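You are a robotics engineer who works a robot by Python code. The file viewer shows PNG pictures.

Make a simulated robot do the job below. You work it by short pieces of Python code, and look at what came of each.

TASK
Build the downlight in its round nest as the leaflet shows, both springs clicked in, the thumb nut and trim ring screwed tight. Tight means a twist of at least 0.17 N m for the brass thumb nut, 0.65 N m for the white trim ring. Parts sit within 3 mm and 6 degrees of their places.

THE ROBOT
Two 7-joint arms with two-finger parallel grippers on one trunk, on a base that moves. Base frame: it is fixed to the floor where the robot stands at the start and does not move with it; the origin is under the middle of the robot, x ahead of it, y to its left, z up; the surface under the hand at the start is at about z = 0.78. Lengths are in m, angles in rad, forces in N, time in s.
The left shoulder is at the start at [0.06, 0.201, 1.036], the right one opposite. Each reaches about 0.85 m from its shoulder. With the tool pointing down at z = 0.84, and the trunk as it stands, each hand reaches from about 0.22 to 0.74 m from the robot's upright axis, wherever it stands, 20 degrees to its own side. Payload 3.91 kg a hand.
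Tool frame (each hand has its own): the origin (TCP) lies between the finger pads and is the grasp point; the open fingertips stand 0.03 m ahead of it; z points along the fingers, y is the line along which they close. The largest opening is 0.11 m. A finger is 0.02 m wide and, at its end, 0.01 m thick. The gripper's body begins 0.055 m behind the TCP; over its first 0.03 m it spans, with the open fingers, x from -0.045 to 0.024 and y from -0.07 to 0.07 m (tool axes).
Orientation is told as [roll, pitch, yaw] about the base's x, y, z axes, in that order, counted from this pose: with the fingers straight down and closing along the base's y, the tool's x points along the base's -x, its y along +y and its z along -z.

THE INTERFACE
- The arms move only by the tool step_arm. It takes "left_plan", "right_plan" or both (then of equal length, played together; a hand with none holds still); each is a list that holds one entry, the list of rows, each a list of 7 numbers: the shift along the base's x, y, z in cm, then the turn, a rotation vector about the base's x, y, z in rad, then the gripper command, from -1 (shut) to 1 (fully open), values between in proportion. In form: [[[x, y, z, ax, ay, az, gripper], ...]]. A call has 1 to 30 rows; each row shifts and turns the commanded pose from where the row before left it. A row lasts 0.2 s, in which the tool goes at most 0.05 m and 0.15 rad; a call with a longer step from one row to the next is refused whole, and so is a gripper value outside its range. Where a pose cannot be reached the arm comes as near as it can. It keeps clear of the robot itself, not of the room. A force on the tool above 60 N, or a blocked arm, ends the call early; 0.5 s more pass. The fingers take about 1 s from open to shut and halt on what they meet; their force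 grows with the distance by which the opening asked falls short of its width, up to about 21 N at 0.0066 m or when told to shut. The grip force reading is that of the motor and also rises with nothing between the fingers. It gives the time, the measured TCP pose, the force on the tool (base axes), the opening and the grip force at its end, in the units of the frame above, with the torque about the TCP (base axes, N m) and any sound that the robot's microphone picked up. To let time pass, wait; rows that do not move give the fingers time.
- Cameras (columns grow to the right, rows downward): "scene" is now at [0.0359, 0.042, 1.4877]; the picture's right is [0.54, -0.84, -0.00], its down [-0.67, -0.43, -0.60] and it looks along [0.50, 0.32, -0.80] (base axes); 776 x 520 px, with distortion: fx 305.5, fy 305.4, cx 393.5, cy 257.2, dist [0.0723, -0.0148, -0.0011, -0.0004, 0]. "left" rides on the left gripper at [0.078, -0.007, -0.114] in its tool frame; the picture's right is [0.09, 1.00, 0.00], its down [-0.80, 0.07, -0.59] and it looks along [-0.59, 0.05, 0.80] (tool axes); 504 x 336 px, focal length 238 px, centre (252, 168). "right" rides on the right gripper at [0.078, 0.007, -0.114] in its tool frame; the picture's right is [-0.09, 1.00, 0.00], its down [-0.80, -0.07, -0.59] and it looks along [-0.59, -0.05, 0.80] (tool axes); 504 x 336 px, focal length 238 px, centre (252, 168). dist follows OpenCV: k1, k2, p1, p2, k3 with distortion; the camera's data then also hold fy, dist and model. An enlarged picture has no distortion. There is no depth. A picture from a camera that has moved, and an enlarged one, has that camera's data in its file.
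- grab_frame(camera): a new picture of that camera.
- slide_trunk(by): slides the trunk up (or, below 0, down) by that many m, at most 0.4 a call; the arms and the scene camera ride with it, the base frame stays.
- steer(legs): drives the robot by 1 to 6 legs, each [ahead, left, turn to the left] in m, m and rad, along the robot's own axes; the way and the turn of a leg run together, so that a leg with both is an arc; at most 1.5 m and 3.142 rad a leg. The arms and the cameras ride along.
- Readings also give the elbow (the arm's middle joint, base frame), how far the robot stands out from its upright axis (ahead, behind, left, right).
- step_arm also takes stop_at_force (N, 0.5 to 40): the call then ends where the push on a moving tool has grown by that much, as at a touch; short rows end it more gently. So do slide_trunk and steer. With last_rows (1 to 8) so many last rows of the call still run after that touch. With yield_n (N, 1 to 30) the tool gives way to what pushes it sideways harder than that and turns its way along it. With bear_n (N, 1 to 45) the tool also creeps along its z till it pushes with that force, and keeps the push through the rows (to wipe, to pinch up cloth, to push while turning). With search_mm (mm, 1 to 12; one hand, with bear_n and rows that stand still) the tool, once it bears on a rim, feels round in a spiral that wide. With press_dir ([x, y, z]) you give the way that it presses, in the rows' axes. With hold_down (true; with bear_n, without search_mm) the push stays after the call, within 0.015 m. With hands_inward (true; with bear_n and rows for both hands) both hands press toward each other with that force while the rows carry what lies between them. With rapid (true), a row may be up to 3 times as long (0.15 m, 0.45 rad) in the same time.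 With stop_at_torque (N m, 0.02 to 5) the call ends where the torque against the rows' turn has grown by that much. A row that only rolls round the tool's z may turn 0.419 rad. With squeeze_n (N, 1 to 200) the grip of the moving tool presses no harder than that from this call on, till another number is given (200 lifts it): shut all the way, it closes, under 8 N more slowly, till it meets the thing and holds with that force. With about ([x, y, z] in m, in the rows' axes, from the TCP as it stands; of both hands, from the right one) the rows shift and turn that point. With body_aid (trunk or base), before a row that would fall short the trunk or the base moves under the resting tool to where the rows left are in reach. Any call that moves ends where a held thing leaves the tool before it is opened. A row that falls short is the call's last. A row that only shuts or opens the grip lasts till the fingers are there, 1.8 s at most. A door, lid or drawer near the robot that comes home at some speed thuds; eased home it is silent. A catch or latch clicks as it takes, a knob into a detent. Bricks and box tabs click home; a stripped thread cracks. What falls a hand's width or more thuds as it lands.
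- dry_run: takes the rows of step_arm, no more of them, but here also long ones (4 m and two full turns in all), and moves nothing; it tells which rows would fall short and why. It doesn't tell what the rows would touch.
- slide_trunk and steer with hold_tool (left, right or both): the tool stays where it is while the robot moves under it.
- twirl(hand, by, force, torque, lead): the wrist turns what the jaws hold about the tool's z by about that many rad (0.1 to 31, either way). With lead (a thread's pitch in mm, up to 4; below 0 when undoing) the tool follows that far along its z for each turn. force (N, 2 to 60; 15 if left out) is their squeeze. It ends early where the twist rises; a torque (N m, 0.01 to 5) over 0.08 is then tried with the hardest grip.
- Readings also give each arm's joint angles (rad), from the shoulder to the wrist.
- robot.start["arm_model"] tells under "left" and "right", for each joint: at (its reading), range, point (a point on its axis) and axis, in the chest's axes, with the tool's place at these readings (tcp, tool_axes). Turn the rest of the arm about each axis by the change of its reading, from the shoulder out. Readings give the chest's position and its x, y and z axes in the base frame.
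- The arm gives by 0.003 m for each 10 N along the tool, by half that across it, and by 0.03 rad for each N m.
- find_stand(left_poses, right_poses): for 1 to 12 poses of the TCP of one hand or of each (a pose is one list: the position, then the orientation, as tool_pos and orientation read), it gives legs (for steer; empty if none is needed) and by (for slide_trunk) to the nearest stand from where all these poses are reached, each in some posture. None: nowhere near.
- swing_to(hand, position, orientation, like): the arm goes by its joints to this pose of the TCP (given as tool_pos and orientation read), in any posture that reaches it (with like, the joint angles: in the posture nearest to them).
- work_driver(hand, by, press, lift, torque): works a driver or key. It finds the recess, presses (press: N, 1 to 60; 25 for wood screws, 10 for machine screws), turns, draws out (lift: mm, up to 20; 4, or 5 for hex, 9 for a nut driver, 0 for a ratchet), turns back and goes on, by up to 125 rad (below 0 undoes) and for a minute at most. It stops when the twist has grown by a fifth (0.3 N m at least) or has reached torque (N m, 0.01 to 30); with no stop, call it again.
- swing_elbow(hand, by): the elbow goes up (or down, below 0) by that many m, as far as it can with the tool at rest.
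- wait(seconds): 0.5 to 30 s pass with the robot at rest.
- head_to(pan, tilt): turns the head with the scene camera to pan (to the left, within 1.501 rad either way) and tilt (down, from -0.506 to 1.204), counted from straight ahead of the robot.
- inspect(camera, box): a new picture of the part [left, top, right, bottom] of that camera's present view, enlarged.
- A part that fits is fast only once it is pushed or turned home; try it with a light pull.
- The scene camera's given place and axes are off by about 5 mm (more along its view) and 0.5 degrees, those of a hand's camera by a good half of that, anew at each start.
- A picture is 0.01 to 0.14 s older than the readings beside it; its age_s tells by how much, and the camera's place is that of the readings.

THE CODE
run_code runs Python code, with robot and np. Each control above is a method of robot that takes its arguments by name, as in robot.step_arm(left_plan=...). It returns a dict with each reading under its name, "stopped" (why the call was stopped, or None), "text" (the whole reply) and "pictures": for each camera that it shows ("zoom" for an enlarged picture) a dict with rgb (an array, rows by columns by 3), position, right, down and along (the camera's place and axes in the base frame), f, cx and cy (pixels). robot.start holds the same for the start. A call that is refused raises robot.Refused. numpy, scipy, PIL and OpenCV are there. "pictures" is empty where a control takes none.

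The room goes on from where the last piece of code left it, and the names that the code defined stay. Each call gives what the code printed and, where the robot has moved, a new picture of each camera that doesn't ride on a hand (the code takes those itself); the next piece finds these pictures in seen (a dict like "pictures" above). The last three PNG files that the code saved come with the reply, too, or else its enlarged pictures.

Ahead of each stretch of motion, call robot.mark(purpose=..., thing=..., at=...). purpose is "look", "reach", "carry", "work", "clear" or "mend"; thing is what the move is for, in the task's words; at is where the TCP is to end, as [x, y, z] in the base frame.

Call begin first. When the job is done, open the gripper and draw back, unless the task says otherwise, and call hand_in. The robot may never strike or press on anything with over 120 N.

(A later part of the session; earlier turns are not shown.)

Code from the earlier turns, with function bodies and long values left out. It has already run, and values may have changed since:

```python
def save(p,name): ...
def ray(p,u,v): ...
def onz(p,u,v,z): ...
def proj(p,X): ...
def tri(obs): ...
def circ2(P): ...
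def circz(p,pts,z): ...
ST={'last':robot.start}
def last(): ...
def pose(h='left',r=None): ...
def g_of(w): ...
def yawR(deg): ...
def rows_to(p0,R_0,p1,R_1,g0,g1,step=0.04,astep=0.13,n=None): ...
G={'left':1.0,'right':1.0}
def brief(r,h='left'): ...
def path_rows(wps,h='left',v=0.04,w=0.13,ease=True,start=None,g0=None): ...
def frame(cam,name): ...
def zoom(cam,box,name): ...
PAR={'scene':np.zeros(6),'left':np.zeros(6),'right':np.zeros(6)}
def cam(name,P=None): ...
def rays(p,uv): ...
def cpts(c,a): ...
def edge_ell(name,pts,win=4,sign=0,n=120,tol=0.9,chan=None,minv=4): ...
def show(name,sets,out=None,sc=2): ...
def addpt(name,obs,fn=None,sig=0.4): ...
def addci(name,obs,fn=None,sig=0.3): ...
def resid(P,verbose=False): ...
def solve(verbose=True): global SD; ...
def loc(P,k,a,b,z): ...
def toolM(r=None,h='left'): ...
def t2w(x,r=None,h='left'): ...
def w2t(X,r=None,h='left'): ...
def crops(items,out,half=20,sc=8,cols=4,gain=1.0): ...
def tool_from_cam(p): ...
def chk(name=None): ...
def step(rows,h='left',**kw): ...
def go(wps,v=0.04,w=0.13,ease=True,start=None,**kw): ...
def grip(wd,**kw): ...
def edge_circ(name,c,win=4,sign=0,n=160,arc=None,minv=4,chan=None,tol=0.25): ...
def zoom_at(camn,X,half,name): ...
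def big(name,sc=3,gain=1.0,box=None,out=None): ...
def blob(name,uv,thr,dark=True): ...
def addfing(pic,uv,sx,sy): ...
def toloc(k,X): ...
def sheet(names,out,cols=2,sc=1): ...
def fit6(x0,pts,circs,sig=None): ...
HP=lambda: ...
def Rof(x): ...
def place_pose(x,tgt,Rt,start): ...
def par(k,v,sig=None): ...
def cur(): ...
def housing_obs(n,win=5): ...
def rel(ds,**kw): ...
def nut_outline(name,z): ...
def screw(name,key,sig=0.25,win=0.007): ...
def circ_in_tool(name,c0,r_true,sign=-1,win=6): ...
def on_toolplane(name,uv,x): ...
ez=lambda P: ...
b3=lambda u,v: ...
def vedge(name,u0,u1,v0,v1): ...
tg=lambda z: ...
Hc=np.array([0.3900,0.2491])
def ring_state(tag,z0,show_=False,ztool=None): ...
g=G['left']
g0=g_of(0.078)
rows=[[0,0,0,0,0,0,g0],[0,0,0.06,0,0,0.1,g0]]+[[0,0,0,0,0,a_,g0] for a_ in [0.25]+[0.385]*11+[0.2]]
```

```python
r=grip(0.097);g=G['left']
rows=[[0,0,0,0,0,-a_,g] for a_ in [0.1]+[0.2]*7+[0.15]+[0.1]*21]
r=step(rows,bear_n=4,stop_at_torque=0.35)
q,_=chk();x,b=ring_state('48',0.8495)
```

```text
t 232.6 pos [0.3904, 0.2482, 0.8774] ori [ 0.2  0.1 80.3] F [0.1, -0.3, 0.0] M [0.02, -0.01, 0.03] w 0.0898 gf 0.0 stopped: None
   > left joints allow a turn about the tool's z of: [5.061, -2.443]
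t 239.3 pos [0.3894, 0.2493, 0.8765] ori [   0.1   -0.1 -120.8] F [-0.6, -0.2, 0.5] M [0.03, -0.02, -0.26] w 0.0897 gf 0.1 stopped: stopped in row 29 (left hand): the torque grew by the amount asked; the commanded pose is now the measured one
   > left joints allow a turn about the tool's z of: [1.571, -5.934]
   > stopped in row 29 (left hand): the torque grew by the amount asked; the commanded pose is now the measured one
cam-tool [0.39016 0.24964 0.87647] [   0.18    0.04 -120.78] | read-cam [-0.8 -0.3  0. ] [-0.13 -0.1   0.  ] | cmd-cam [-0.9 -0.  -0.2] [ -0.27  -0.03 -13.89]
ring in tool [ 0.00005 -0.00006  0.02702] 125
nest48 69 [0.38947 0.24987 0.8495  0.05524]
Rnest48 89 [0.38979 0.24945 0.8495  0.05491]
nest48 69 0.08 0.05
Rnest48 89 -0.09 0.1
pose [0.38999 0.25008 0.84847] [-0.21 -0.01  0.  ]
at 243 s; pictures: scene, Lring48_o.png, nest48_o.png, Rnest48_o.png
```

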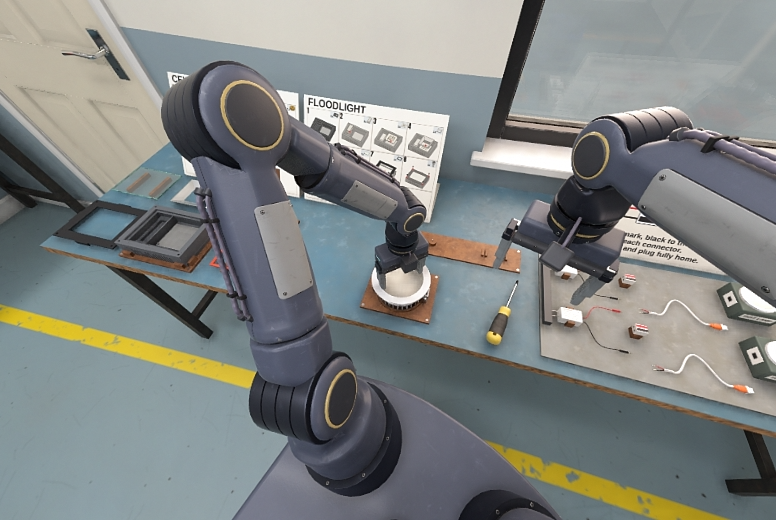

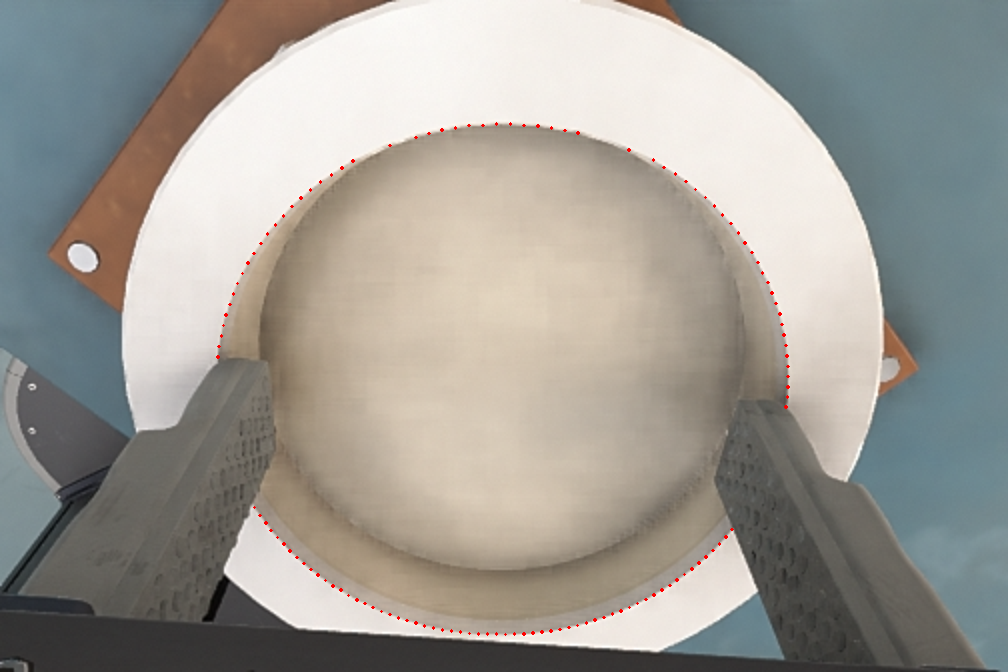

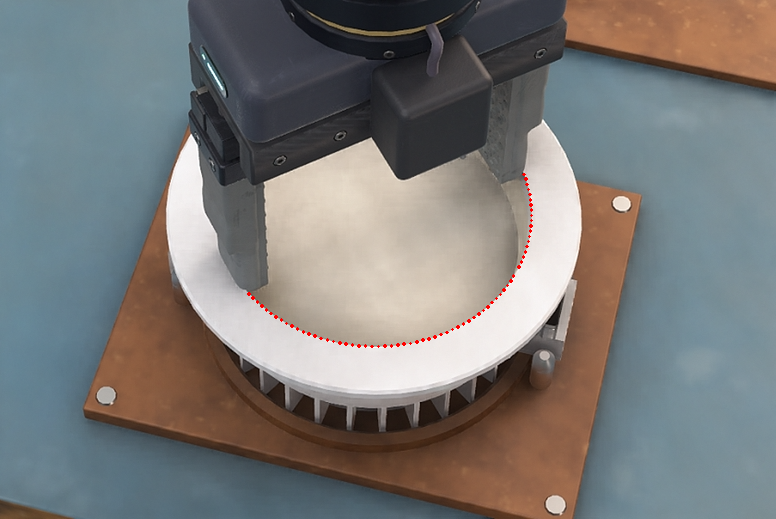

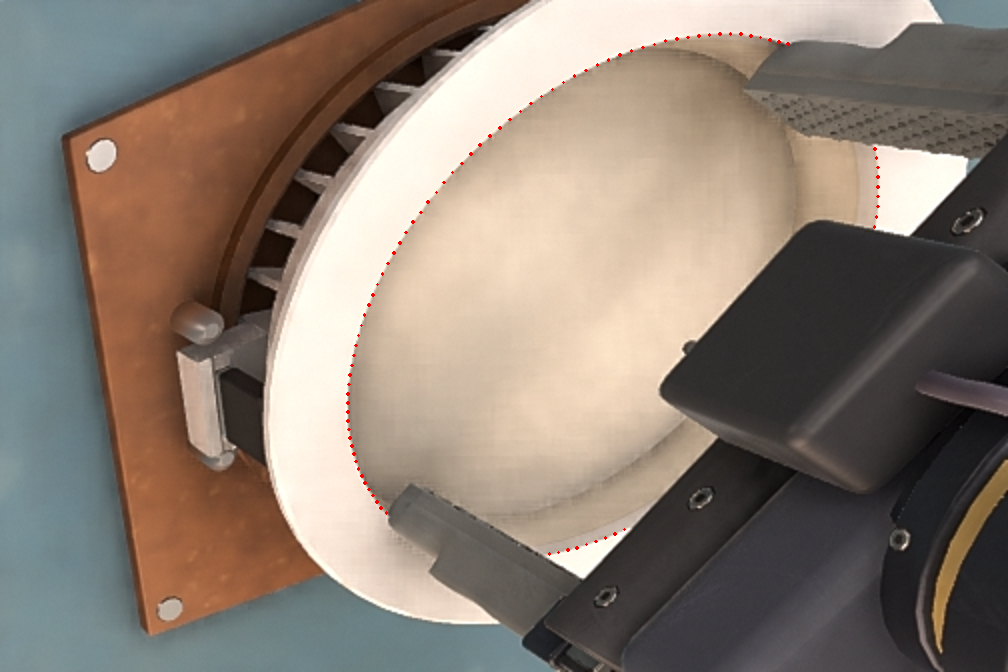

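```python
g=G['left'];hist=[]
inc=0.033
for i in range(10):
    r=step([[0,0,0,0,0,-inc/3,g]]*3)
    mz=r['left_moment'][2];hist.append((inc,mz))
    if mz>=0.78 or r['stopped'] or 'heard' in r['text']: break
    slope=max((hist[-1][1]-hist[-2][1])/inc,1.0) if i else 30
    inc=float(np.clip((0.85-mz)/slope,0.008,0.02 if i<1 else 0.05))
    if i>=3 and mz<hist[-3][1]+0.02: break
print(hist)
chk();x,b=ring_state('49',0.849)
```

```text
t 245.9 pos [0.3894, 0.2496, 0.8766] ori [   0.1   -0.2 -121.8] F [-0.2, -1.0, -1.4] M [0.02, -0.04, 0.53] w 0.0901 gf 0.0 stopped: None
   > left joints allow a turn about the tool's z of: [1.571, -6.109]
t 246.9 pos [0.3894, 0.2496, 0.8766] ori [   0.1   -0.2 -121.8] F [-0.7, 0.0, -0.6] M [-0.02, -0.02, 0.54] w 0.0901 gf 0.2 stopped: None
   > left joints allow a turn about the tool's z of: [1.571, -6.109]
t 248.0 pos [0.3894, 0.2496, 0.8766] ori [   0.2   -0.1 -123.1] F [0.1, -0.6, 1.9] M [-0.08, 0.04, 1.36] w 0.0902 gf 0.0 stopped: None
   > left joints allow a turn about the tool's z of: [1.396, -6.109]
[(0.033, 0.53), (0.010666666666666665, 0.54), (0.05, 1.36)]
cam-tool [0.39016 0.24963 0.87679] [   0.12   -0.13 -123.09] | read-cam [-0.8 -0.  -0.2] [0.05 0.07 0.02] | cmd-cam [-0.9 -0.  -0.5] [ -0.21   0.14 -16.95]
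ring in tool [ 0.00114 -0.00016  0.0265 ] 119
nest49 71 [0.38969 0.25018 0.849   0.05526]
Rnest49 85 [0.38989 0.25001 0.849   0.05502]
nest49 71 0.09 0.05
Rnest49 85 -0.09 0.11
pose [0.38997 0.25028 0.84849] [-0.18 -0.09  0.  ]
at 252 s; pictures: scene, Lring49_o.png, nest49_o.png, Rnest49_o.png
```

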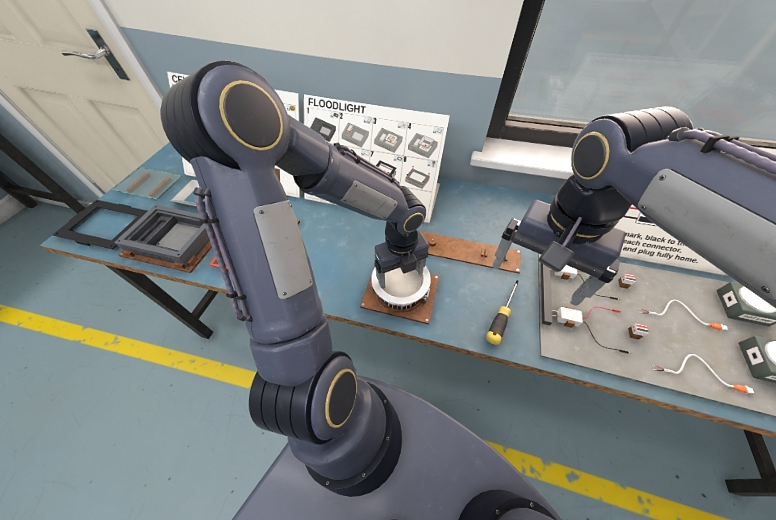

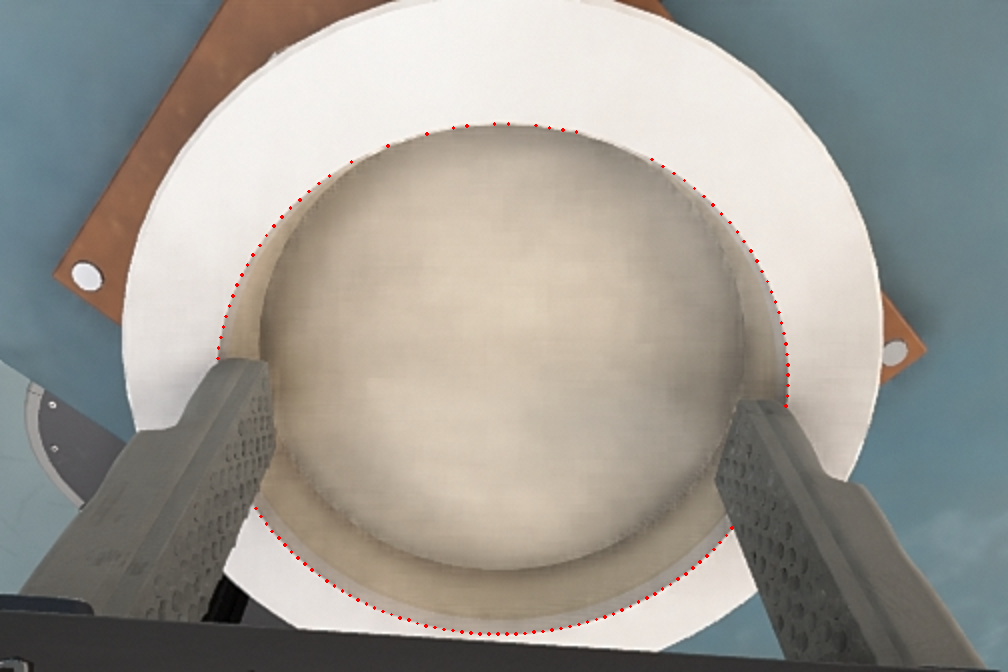

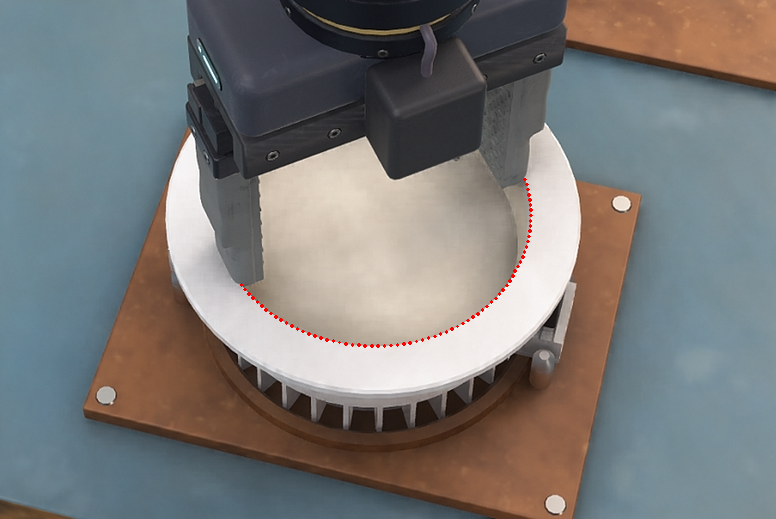

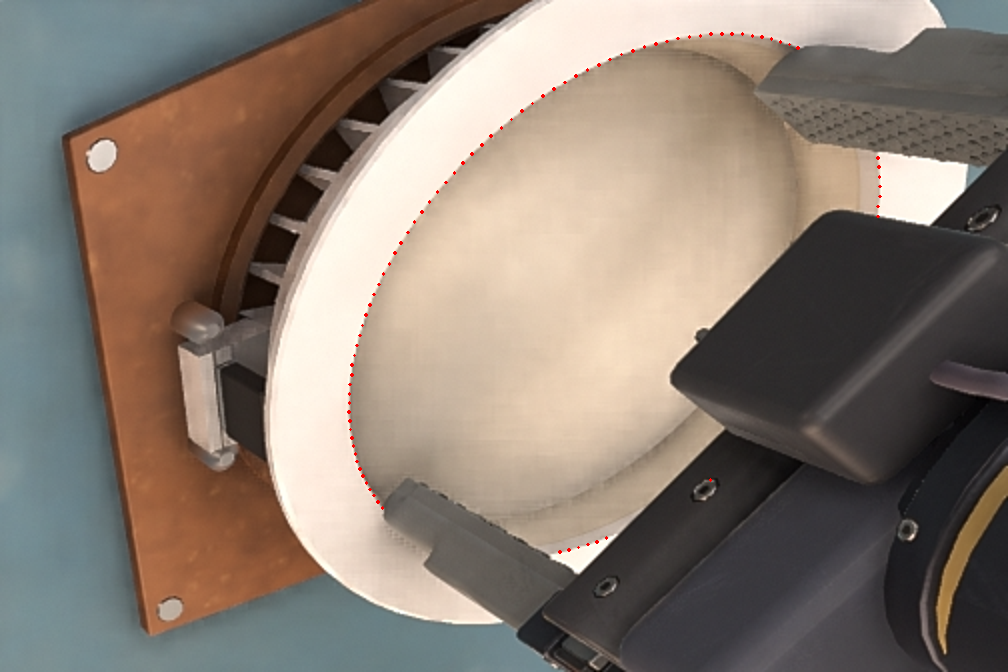

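```python
r=robot.wait(seconds=0.5);ST['last']=r;brief(r)
if r['left_moment'][2]>0.8 and 'heard' not in r['text']:
    q,Rq=cur()
    robot.mark(purpose='clear',thing='white trim ring',at=[0.40,0.37,0.99])
    r=step([[0,0,0,0,0,0.03,G['left']],[0,0,0,0,0,0,g_of(0.076)]])
    s0=cur();q=s0[0]
    r=go([((q[0],q[1],0.905),None,None),((q[0]+0.003,q[1]+0.03,0.95),yawR(-100),0.11),((0.40,0.37,0.99),yawR(-60),None)],v=0.03,start=s0)
    chk('L50');zoom('scene',[358,248,448,322],'nest50');zoom('right',[335,0,504,112],'Rnest50')
```

```text
t 254.5 pos [0.3894, 0.2496, 0.8766] ori [   0.2   -0.2 -123.8] F [0.0, -1.0, 2.7] M [-0.01, 0.0, 1.1] w 0.0901 gf 0.1 stopped: None
t 256.6 pos [0.3892, 0.2494, 0.876] ori [   0.3    0.1 -124.3] F [0.3, -0.3, 0.1] M [0.03, -0.02, -0.02] w 0.0761 gf 0.1 stopped: None
   > left joints allow a turn about the tool's z of: [1.571, -6.109]
t 259.2 pos [0.4006, 0.3682, 0.9903] ori [ -0.2  -0.2 -59.8] F [0.0, -0.1, 0.1] M [0.01, 0.01, 0.0] w 0.1099 gf 0.0 stopped: None
   > left joints allow a turn about the tool's z of: [1.92, -4.189]
cam-tool [0.40149 0.37055 0.98931] [ -0.15  -0.1  -59.66] | read-cam [-0.9 -2.3  1. ] [-0.02 -0.13 -0.1 ] | cmd-cam [-1.5 -0.5  0.7] [ 0.15  0.1  -0.34]
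at 259 s; pictures: scene, L50.png, nest50.png, Rnest50.png
```

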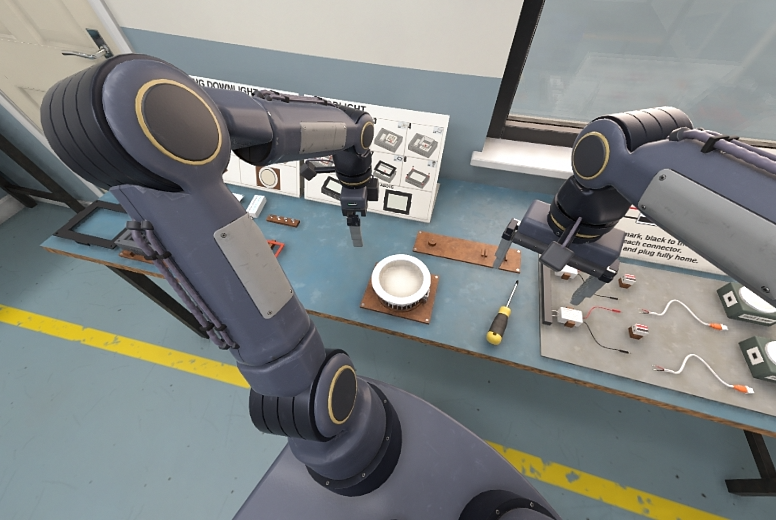

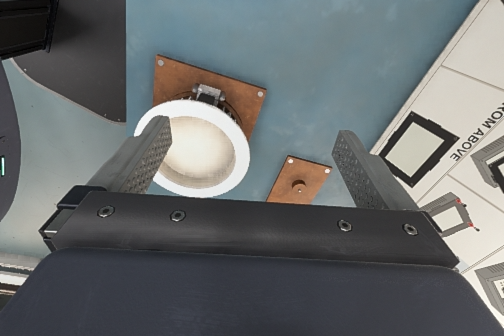

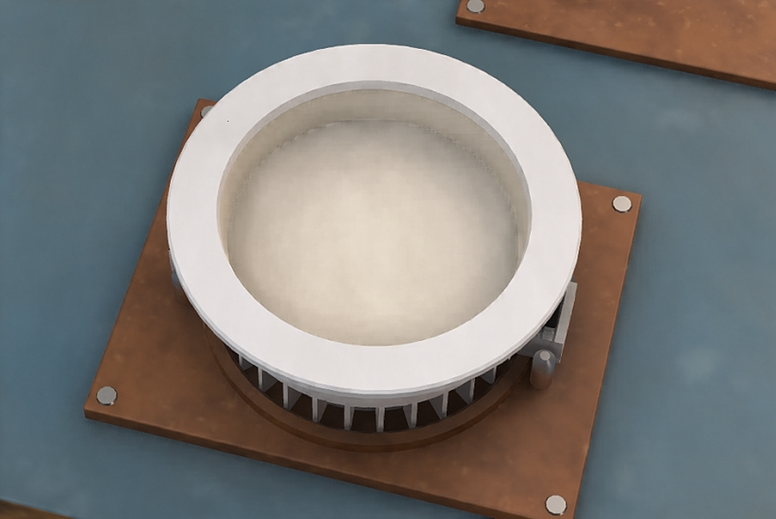

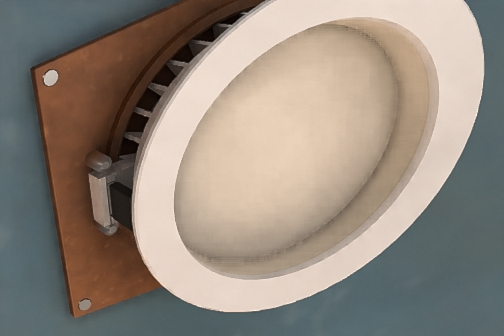

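```python
zoom('left',[165,70,255,130],'Lear50');zoom('left',[120,45,290,205],'Lfin50')
for n,ks in (('nest50',('sNL','sNR','sFR')),('Rnest50',('sNR','sFR')),('Lfin50',('sNL','sFL'))):
    for k in ks: screw(n,k)
solve(False);es={}
for n in ('nest50','Rnest50','Lfin50'):
    es[n],c=edge_circ(n,[0.39,0.25,0.849,PAR['T0'][4]],4,1,minv=6);print(n,len(es[n]),c)
x=fit6([0.39,0.25,0.849,0,0,0],[],[(n,es[n],0,PAR['T0'][4]) for n in es]);print('nest',PAR['N'],'diffuser top',PAR['D3'])
```

```text
nest50 sNL [0.04585 0.08963] 0.003454525800820333 38
nest50 sNR [0.04088 0.09267] 0.003442245863113417 38
nest50 sFR [0.0269  0.02502] 0.003450641257812893 40
Rnest50 sNR [-1.00545 -1.44036] 0.0034919191356385837 39
Rnest50 sFR [-1.40693 -1.62577] 0.003417440149578007 38
Lfin50 sNL [-0.37034  1.76702] 0.0034674755153336328 40
Lfin50 sFL [-0.14465  1.69613] 0.003467043864620857 40
cost 99.042271459829
scene [-1.54678  1.6686   2.57099 -2.7155  -2.48332 -2.04448] sd [1.  1.  1.1 1.1 1.2 1.2]
left [-0.74509 -1.54292  1.91119 -0.6667  -5.35073  0.73727] sd [0.2 0.4 0.7 1.3 1.3 1.2]
right [ 0.09498 -2.53236  2.05081 -0.93491 -6.6738  -1.16754] sd [0.7 0.8 0.9 1.4 1.5 1.5]
nest50 157 [0.38969 0.25006 0.849   0.05525]
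Rnest50 159 [0.38979 0.24998 0.849   0.0552 ]
Lfin50 115 [0.3898  0.24995 0.849   0.05533]
nest50 157 0.03 0.09
Rnest50 159 0.02 0.09
Lfin50 115 0.07 0.09
pose [0.38976 0.25002 0.84903] [-0.12 -0.13  0.  ]
nest [0.38987 0.24959 0.31007] diffuser top [0.38984 0.24975 0.84507]
at 259 s; pictures: Lear50.png, Lfin50.png
```

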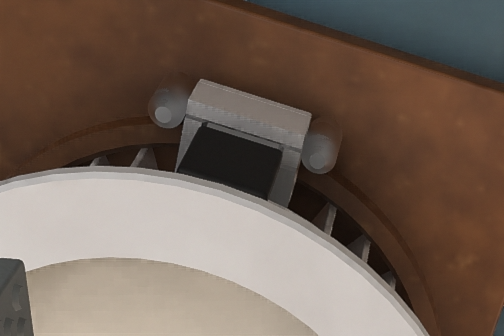

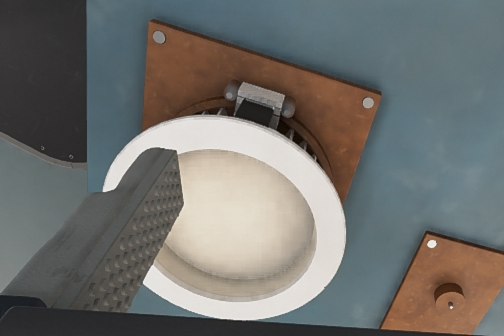

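Request:
hand_in()

```text
Handed in.
```

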